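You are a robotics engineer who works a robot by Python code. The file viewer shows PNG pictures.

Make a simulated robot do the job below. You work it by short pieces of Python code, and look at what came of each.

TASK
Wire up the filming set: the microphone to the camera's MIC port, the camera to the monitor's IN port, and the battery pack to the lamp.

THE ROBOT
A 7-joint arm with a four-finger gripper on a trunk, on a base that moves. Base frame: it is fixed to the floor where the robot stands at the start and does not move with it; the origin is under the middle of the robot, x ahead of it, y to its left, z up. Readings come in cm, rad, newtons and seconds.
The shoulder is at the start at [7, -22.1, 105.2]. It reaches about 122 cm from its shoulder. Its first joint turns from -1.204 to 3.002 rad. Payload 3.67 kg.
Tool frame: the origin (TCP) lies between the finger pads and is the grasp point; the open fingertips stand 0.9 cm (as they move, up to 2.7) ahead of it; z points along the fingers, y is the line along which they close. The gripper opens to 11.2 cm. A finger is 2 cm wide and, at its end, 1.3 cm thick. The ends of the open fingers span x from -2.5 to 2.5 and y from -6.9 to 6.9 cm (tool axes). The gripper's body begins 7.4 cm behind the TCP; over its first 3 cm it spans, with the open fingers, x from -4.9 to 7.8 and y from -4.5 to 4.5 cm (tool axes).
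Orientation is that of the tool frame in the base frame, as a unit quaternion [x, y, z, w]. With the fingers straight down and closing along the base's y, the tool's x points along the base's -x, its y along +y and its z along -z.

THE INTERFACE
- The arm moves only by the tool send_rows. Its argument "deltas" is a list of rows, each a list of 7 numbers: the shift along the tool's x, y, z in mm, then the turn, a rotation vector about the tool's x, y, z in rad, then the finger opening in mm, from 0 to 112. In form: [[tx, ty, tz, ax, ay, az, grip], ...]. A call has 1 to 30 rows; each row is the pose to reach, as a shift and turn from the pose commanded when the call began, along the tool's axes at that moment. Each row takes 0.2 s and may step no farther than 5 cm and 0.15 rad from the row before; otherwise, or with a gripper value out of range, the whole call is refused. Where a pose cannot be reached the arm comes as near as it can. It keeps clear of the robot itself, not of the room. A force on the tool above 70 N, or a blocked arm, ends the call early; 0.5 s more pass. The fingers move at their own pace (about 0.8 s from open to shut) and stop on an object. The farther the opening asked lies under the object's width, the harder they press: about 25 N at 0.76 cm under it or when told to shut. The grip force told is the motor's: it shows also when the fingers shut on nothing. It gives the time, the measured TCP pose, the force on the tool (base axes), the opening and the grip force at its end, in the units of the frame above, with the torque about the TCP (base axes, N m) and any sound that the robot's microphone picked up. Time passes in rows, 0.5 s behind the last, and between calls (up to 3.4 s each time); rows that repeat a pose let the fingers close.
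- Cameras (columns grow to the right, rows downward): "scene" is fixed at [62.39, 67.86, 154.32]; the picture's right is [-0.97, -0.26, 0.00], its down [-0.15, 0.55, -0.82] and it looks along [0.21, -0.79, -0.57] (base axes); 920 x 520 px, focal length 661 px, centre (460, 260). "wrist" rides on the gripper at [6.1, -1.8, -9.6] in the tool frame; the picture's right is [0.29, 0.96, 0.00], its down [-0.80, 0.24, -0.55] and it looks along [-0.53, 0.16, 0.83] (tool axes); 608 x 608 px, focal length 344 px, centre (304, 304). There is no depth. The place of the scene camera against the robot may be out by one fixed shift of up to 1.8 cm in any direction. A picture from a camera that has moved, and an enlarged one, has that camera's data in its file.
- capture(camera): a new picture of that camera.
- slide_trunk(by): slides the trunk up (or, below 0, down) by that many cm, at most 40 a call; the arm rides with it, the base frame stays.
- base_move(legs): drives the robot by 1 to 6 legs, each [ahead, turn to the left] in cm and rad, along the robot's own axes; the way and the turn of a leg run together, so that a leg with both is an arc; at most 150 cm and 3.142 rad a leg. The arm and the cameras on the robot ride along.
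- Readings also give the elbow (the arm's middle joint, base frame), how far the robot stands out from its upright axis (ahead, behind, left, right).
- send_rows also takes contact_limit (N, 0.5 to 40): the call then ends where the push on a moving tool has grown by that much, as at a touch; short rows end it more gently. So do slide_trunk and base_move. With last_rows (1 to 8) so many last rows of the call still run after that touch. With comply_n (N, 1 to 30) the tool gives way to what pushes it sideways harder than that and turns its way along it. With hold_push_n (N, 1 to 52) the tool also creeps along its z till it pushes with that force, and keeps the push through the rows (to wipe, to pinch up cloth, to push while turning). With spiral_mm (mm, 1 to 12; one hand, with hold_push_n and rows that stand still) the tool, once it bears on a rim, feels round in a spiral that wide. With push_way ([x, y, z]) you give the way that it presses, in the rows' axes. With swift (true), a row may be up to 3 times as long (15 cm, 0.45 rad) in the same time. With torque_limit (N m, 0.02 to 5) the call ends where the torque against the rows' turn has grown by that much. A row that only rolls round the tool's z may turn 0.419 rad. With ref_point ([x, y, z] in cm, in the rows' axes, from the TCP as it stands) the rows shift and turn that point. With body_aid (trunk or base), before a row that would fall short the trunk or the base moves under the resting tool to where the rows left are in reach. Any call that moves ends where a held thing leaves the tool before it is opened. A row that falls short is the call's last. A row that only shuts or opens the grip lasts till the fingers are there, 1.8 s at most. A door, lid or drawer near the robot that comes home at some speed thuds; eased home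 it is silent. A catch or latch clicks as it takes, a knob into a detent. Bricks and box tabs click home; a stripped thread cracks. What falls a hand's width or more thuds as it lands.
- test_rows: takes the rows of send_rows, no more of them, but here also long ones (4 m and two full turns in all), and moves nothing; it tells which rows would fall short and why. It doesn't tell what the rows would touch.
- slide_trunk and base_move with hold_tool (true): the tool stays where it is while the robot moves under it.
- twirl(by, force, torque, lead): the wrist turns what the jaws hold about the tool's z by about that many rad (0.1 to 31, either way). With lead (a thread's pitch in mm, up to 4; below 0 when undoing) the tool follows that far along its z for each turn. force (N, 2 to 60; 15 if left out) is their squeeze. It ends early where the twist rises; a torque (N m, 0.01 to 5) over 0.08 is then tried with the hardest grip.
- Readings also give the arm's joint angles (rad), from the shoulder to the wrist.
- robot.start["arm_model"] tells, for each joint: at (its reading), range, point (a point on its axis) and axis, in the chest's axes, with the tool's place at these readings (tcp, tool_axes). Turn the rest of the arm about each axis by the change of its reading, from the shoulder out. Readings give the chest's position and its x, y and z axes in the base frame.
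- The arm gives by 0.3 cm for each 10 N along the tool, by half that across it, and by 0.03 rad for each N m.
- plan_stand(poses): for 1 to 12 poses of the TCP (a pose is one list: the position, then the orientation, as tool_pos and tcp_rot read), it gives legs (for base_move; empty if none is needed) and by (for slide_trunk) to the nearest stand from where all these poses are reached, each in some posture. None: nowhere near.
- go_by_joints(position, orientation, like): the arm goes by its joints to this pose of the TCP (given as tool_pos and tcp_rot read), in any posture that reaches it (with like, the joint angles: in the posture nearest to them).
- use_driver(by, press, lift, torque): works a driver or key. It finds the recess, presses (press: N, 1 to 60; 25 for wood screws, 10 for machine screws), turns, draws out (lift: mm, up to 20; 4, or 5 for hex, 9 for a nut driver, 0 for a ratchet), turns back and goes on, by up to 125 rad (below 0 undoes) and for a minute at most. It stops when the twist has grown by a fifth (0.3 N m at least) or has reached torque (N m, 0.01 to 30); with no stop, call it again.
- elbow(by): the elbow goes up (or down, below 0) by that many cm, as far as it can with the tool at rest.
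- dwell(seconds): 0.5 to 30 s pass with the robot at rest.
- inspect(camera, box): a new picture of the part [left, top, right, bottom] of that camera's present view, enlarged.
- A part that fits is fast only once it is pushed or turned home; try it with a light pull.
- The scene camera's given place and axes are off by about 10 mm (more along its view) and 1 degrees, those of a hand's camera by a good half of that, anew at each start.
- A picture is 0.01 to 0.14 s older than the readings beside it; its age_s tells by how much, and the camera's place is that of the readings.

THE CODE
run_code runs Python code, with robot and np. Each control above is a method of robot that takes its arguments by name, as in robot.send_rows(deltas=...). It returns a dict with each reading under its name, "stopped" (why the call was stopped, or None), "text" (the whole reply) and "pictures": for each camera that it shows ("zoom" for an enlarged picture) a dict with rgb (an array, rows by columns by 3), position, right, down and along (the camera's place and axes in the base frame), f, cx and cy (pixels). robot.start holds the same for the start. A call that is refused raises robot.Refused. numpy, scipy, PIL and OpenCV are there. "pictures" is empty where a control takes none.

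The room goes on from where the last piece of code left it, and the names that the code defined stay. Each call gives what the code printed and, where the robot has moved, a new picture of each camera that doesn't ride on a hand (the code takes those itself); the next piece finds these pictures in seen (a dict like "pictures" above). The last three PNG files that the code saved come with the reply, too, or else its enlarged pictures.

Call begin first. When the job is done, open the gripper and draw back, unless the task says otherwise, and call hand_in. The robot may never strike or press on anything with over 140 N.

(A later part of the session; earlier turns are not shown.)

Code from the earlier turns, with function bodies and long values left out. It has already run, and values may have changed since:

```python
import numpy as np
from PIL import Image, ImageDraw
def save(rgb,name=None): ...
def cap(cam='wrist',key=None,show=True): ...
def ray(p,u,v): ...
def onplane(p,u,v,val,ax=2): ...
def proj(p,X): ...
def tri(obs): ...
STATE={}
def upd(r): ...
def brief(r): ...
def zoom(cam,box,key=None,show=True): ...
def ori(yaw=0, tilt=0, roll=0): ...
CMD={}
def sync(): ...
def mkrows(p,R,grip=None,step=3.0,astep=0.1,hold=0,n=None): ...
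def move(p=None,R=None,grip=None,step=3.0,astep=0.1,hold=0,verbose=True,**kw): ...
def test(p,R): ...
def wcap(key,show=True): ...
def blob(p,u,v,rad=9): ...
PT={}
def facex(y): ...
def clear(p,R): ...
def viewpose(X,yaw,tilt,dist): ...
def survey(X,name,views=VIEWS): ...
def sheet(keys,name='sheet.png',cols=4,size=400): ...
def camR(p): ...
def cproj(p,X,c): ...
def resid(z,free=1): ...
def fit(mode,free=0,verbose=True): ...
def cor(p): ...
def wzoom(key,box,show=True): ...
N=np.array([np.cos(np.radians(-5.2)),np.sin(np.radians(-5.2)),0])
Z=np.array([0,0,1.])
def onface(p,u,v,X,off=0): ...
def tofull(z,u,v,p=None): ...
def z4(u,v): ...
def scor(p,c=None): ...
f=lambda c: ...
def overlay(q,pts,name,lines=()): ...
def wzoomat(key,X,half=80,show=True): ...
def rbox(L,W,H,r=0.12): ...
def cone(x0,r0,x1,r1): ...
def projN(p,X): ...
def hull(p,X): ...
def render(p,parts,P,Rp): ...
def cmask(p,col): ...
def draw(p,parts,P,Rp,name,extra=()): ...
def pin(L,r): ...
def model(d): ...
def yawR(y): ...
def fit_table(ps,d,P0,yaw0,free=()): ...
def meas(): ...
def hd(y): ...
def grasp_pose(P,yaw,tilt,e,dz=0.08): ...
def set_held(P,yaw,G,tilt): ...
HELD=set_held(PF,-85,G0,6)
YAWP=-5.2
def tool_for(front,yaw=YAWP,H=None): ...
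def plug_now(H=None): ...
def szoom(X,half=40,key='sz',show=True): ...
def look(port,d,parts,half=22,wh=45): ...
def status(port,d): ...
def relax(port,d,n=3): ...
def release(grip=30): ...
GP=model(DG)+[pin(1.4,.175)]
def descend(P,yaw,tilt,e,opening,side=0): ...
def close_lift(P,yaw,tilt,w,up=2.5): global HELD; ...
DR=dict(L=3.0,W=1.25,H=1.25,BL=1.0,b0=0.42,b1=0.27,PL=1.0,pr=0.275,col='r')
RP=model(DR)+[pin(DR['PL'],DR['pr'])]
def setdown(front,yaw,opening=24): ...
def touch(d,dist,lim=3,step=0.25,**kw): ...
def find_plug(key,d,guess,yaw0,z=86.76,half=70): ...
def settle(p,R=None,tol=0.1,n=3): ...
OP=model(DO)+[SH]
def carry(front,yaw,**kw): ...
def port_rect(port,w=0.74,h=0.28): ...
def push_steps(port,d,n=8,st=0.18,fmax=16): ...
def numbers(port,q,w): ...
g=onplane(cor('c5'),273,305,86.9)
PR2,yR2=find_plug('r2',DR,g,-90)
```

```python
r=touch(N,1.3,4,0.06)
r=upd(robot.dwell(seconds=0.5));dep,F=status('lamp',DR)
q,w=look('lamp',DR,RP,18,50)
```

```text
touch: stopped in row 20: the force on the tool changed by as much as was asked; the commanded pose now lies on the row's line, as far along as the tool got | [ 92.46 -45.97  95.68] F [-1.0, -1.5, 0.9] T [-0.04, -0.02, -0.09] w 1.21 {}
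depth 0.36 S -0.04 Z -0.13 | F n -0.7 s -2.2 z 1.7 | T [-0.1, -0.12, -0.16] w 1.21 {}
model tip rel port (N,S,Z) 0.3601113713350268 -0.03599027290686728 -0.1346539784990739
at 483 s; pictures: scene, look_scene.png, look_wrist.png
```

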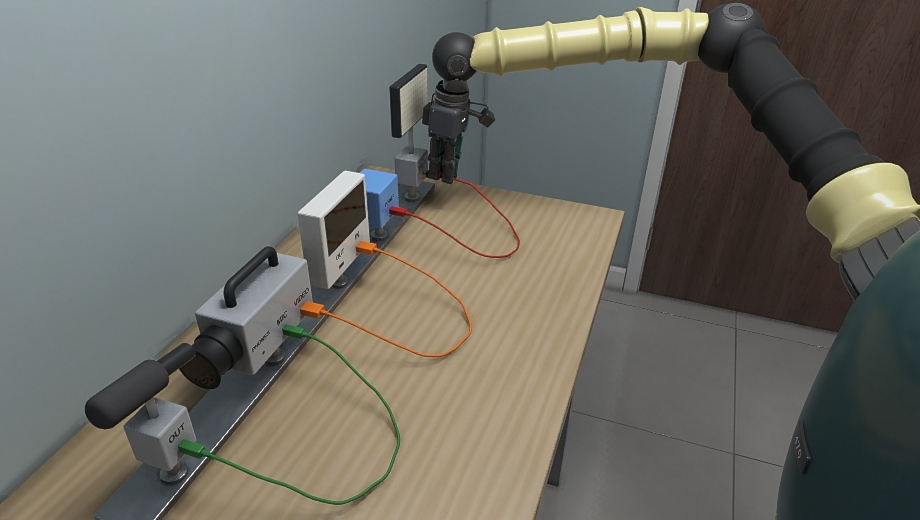

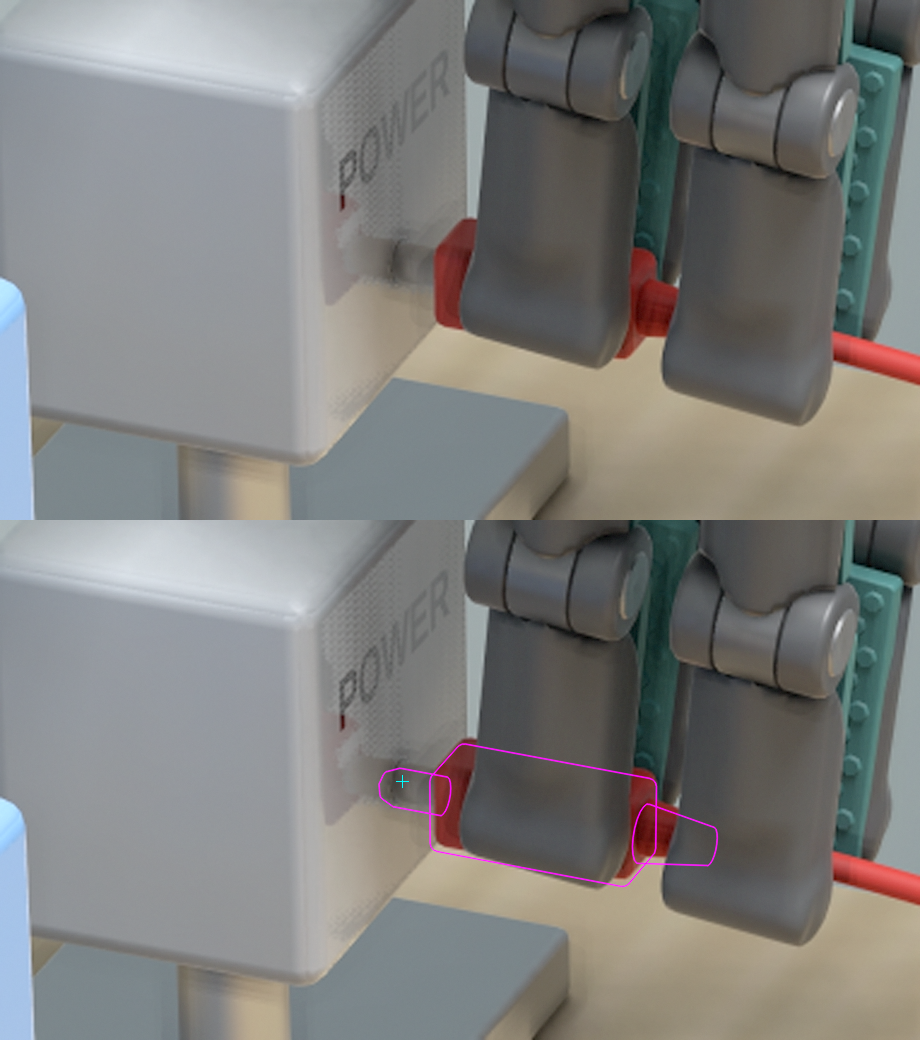

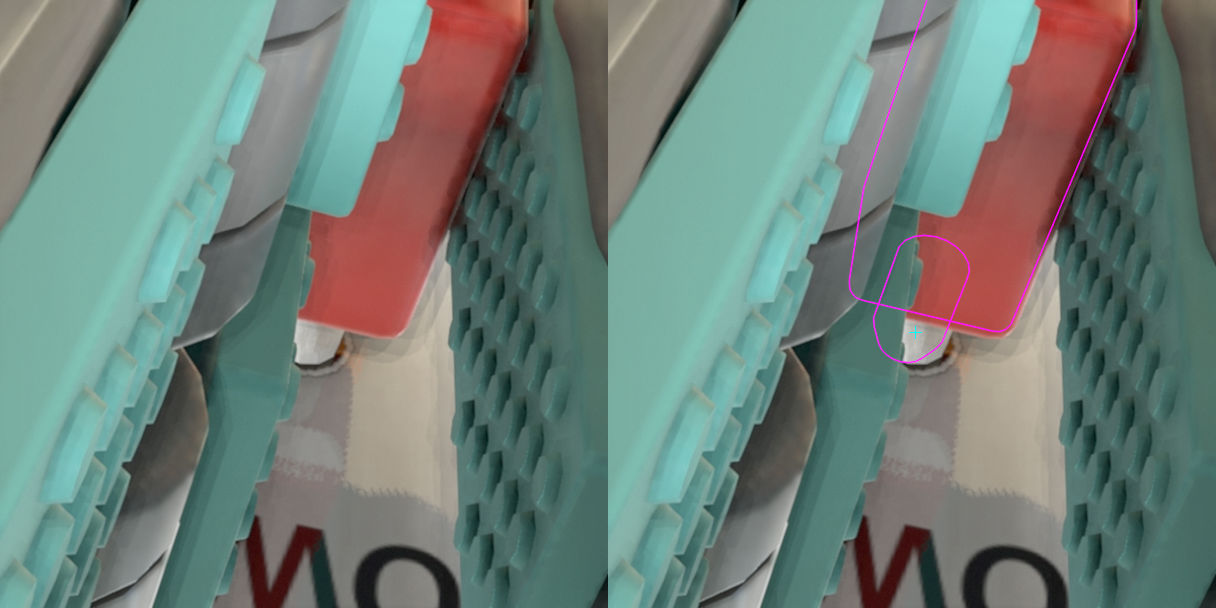

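```python
snap=push_steps('lamp',DR,10,0.18,15)
dep,F=status('lamp',DR)
q=szoom(PT['lamp']-N*1.0,18,'sz')
if snap and dep>0.75:
    relax('lamp',DR,3);release(30)
    move(CMD['p']-N*4+Z*2,grip=60,hold=2)
    wzoomat('wz',PT['lamp']-N*1.5,55)
```

```text
depth 0.38 S -0.02 Z -0.13 | F n -5.4 s -2.7 z 1.5 | T [-0.05, 0.02, -0.17] w 1.21 {}
depth 0.42 S 0.08 Z -0.12 | F n -6.4 s -2.6 z 1.7 | T [-0.05, 0.05, -0.09] w 1.21 {}
depth 0.56 S -0.02 Z -0.04 | F n -9.5 s -2.3 z 1.9 | T [-0.05, 0.13, -0.12] w 1.21 {}
depth 0.87 S 0.02 Z -0.13 | F n -9.6 s -0.9 z -0.3 | T [0.02, 0.22, -0.08] w 1.21 {}
depth 1.06 S -0.03 Z -0.15 | F n -9.3 s -0.9 z -0.3 | T [0.03, 0.24, 0.01] w 1.21 {'heard': 'snap'}
depth 1.07 S -0.13 Z -0.13 | F n -14.3 s 0.3 z -1.2 | T [0.01, 0.35, -0.02] w 1.21 {}
depth 1.04 S -0.11 Z -0.13 | F n -18.5 s -1.1 z -0.1 | T [-0.02, 0.33, -0.07] w 1.21 {}
depth 1.04 S -0.11 Z -0.13 | F n -18.5 s -1.1 z -0.1 | T [-0.02, 0.33, -0.07] w 1.21 {}
depth 1.07 S -0.09 Z -0.12 | F n -4.7 s -4.0 z 1.0 | T [-0.11, 0.08, -0.14] w 1.21 {}
depth 1.10 S -0.06 Z -0.16 | F n -1.8 s 0.4 z -0.8 | T [0.03, 0.11, -0.01] w 1.21 {}
at [ 93.13 -46.14  95.78] err [ 0.019  0.183 -0.207] aerr [0.005 0.004 0.005] F [-0.32, 0.09, -0.14] T [-0.03, 0.02, 0.01] w 3.0 0.1
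at [ 88.75 -45.88 101.36] err [ 0.12   0.035 -0.127] aerr [0.007 0.004 0.005] F [-0.35, 0.07, 0.38] T [0.0, -0.01, 0.03] w 3.0 0.0
at [ 84.86 -45.69 103.28] err [ 0.214 -0.138 -0.207] aerr [-0.001  0.003  0.003] F [-0.21, 0.33, 0.23] T [0.03, 0.0, -0.05] w 6.0 0.0
at 497 s; pictures: scene, p114.png, wzz.png
```

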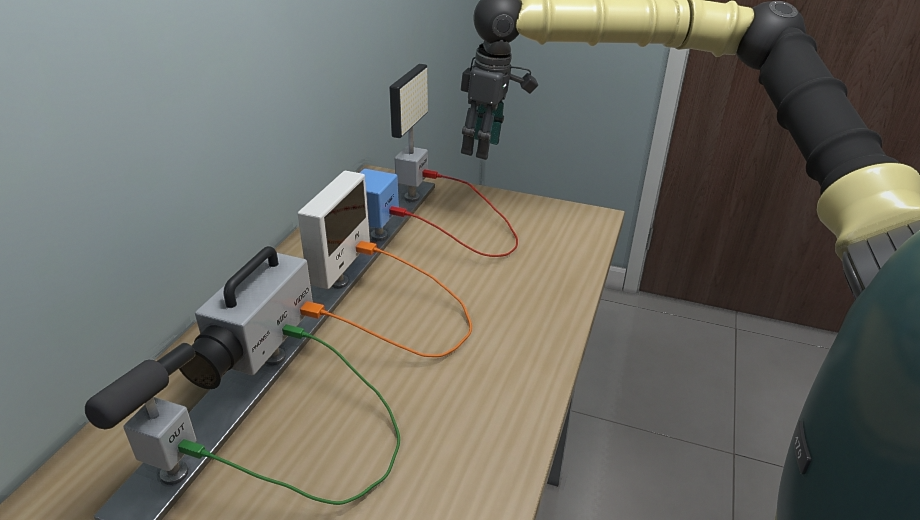

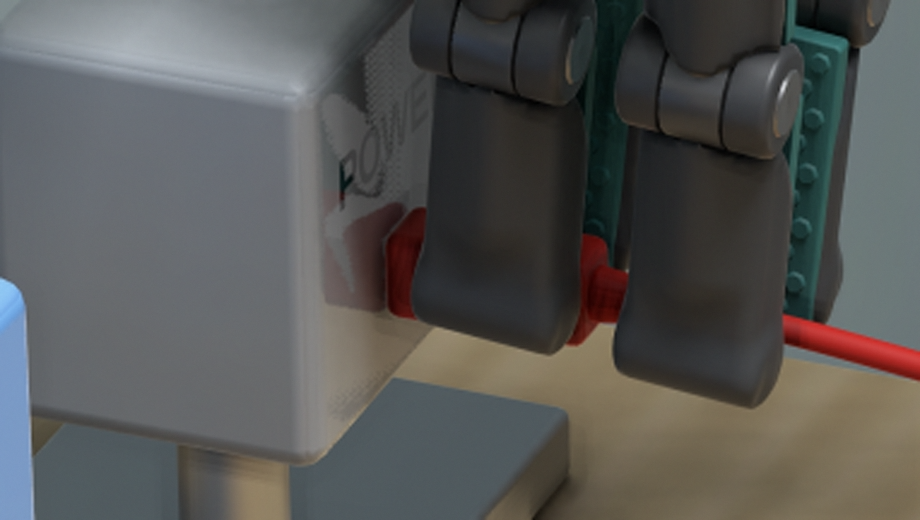

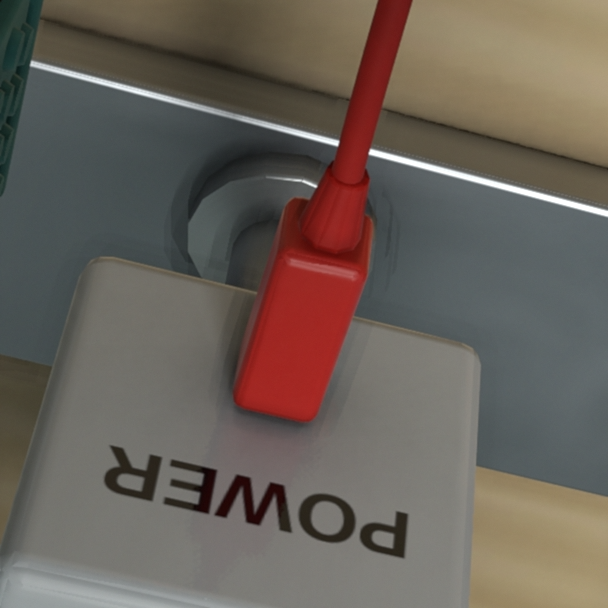

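```python
move([62,-32,116],ori(0,5),grip=112,hold=2)
r=upd(robot.dwell(seconds=5))
ims=[]
for n,parts in[('mic',GP),('MIC',GP),('VID',OP),('IN',OP),('bat',RP),('lamp',RP)]:
    q=szoom(PT[n]-N*1.2,22,'f',False)
    ims.append(np.array(Image.fromarray(q['rgb']).resize((690,390))))
save(np.vstack([np.hstack(ims[i:i+2]) for i in(0,2,4)]),'final.png')
```

```text
at [ 62.   -32.19 115.96] err [ 0.   -0.19 -0.04] aerr [-0.002  0.001 -0.   ] F [-0.42, 0.48, 0.08] T [0.01, 0.0, -0.01] w 11.17 0.1
at 505 s; pictures: scene, final.png
```

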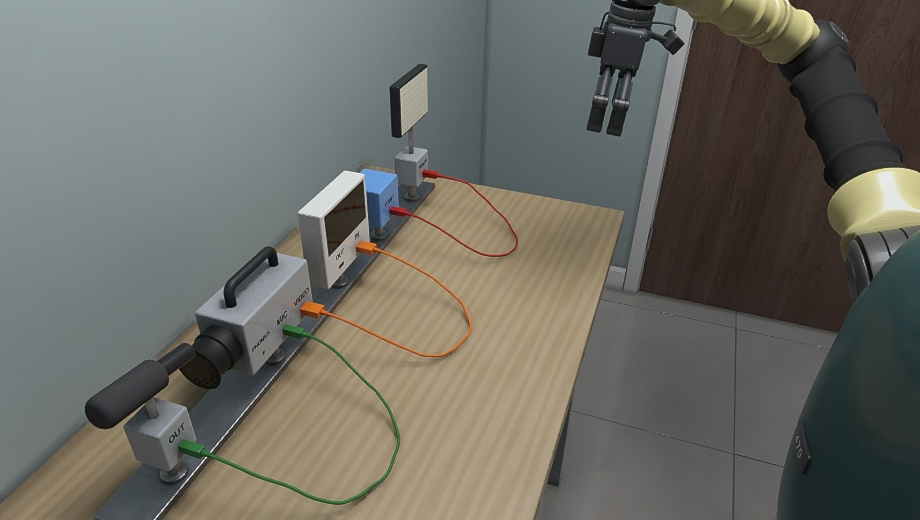

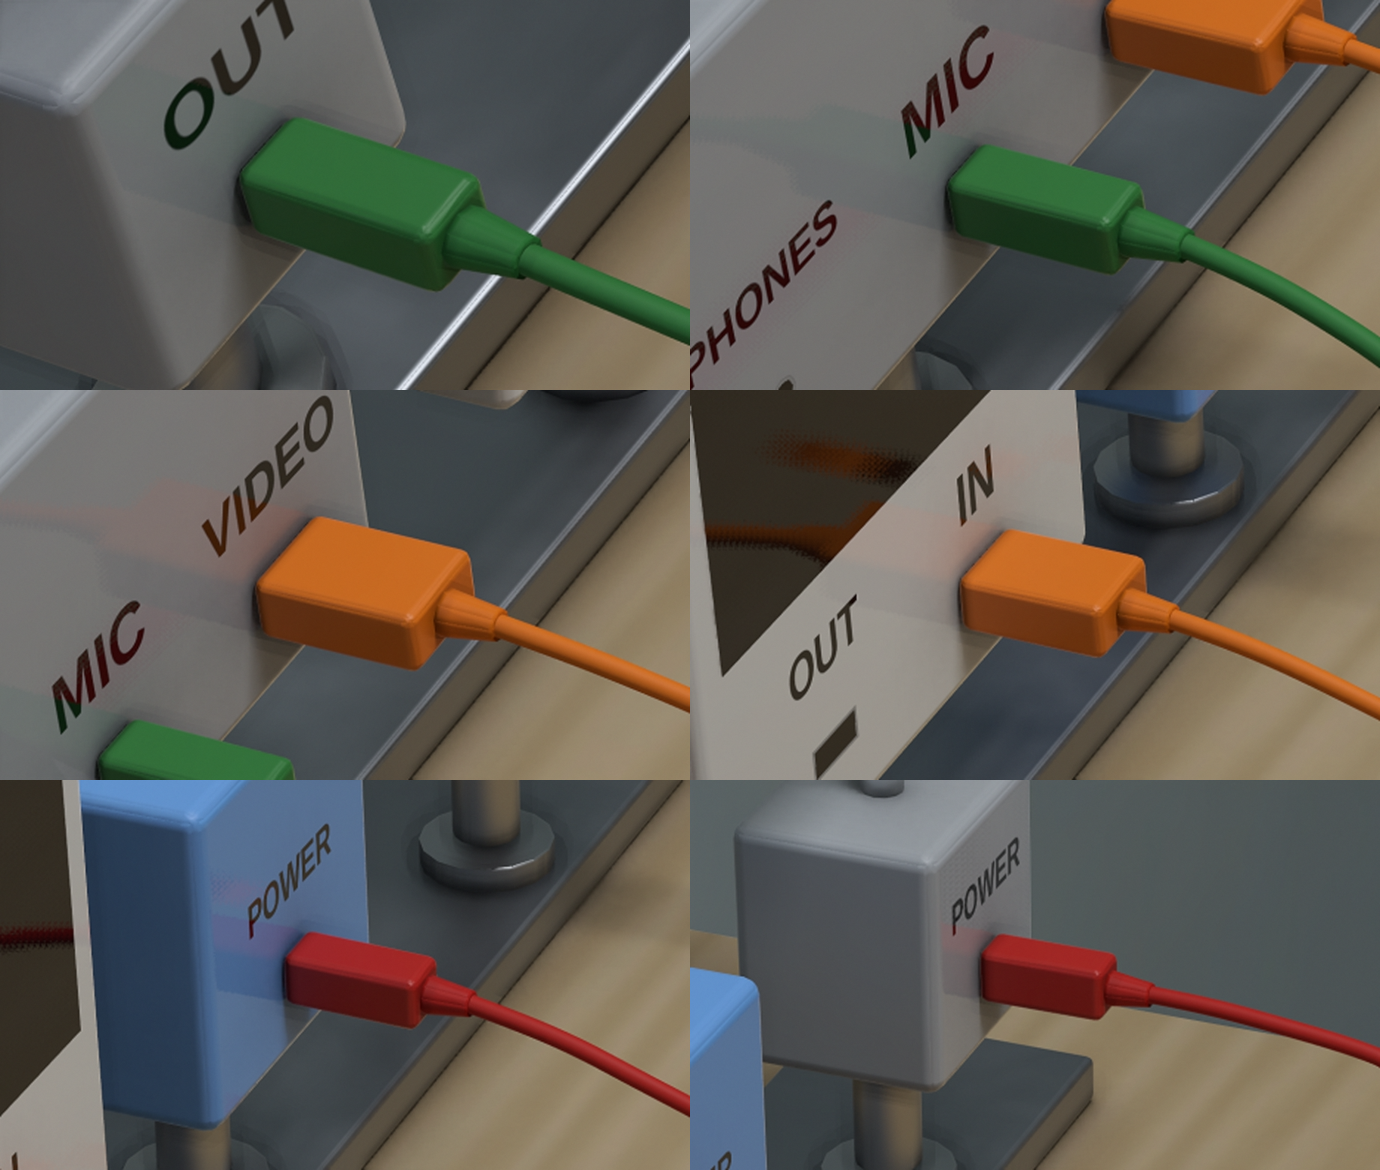

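Request:
hand_in()

```text
Handed in.
```

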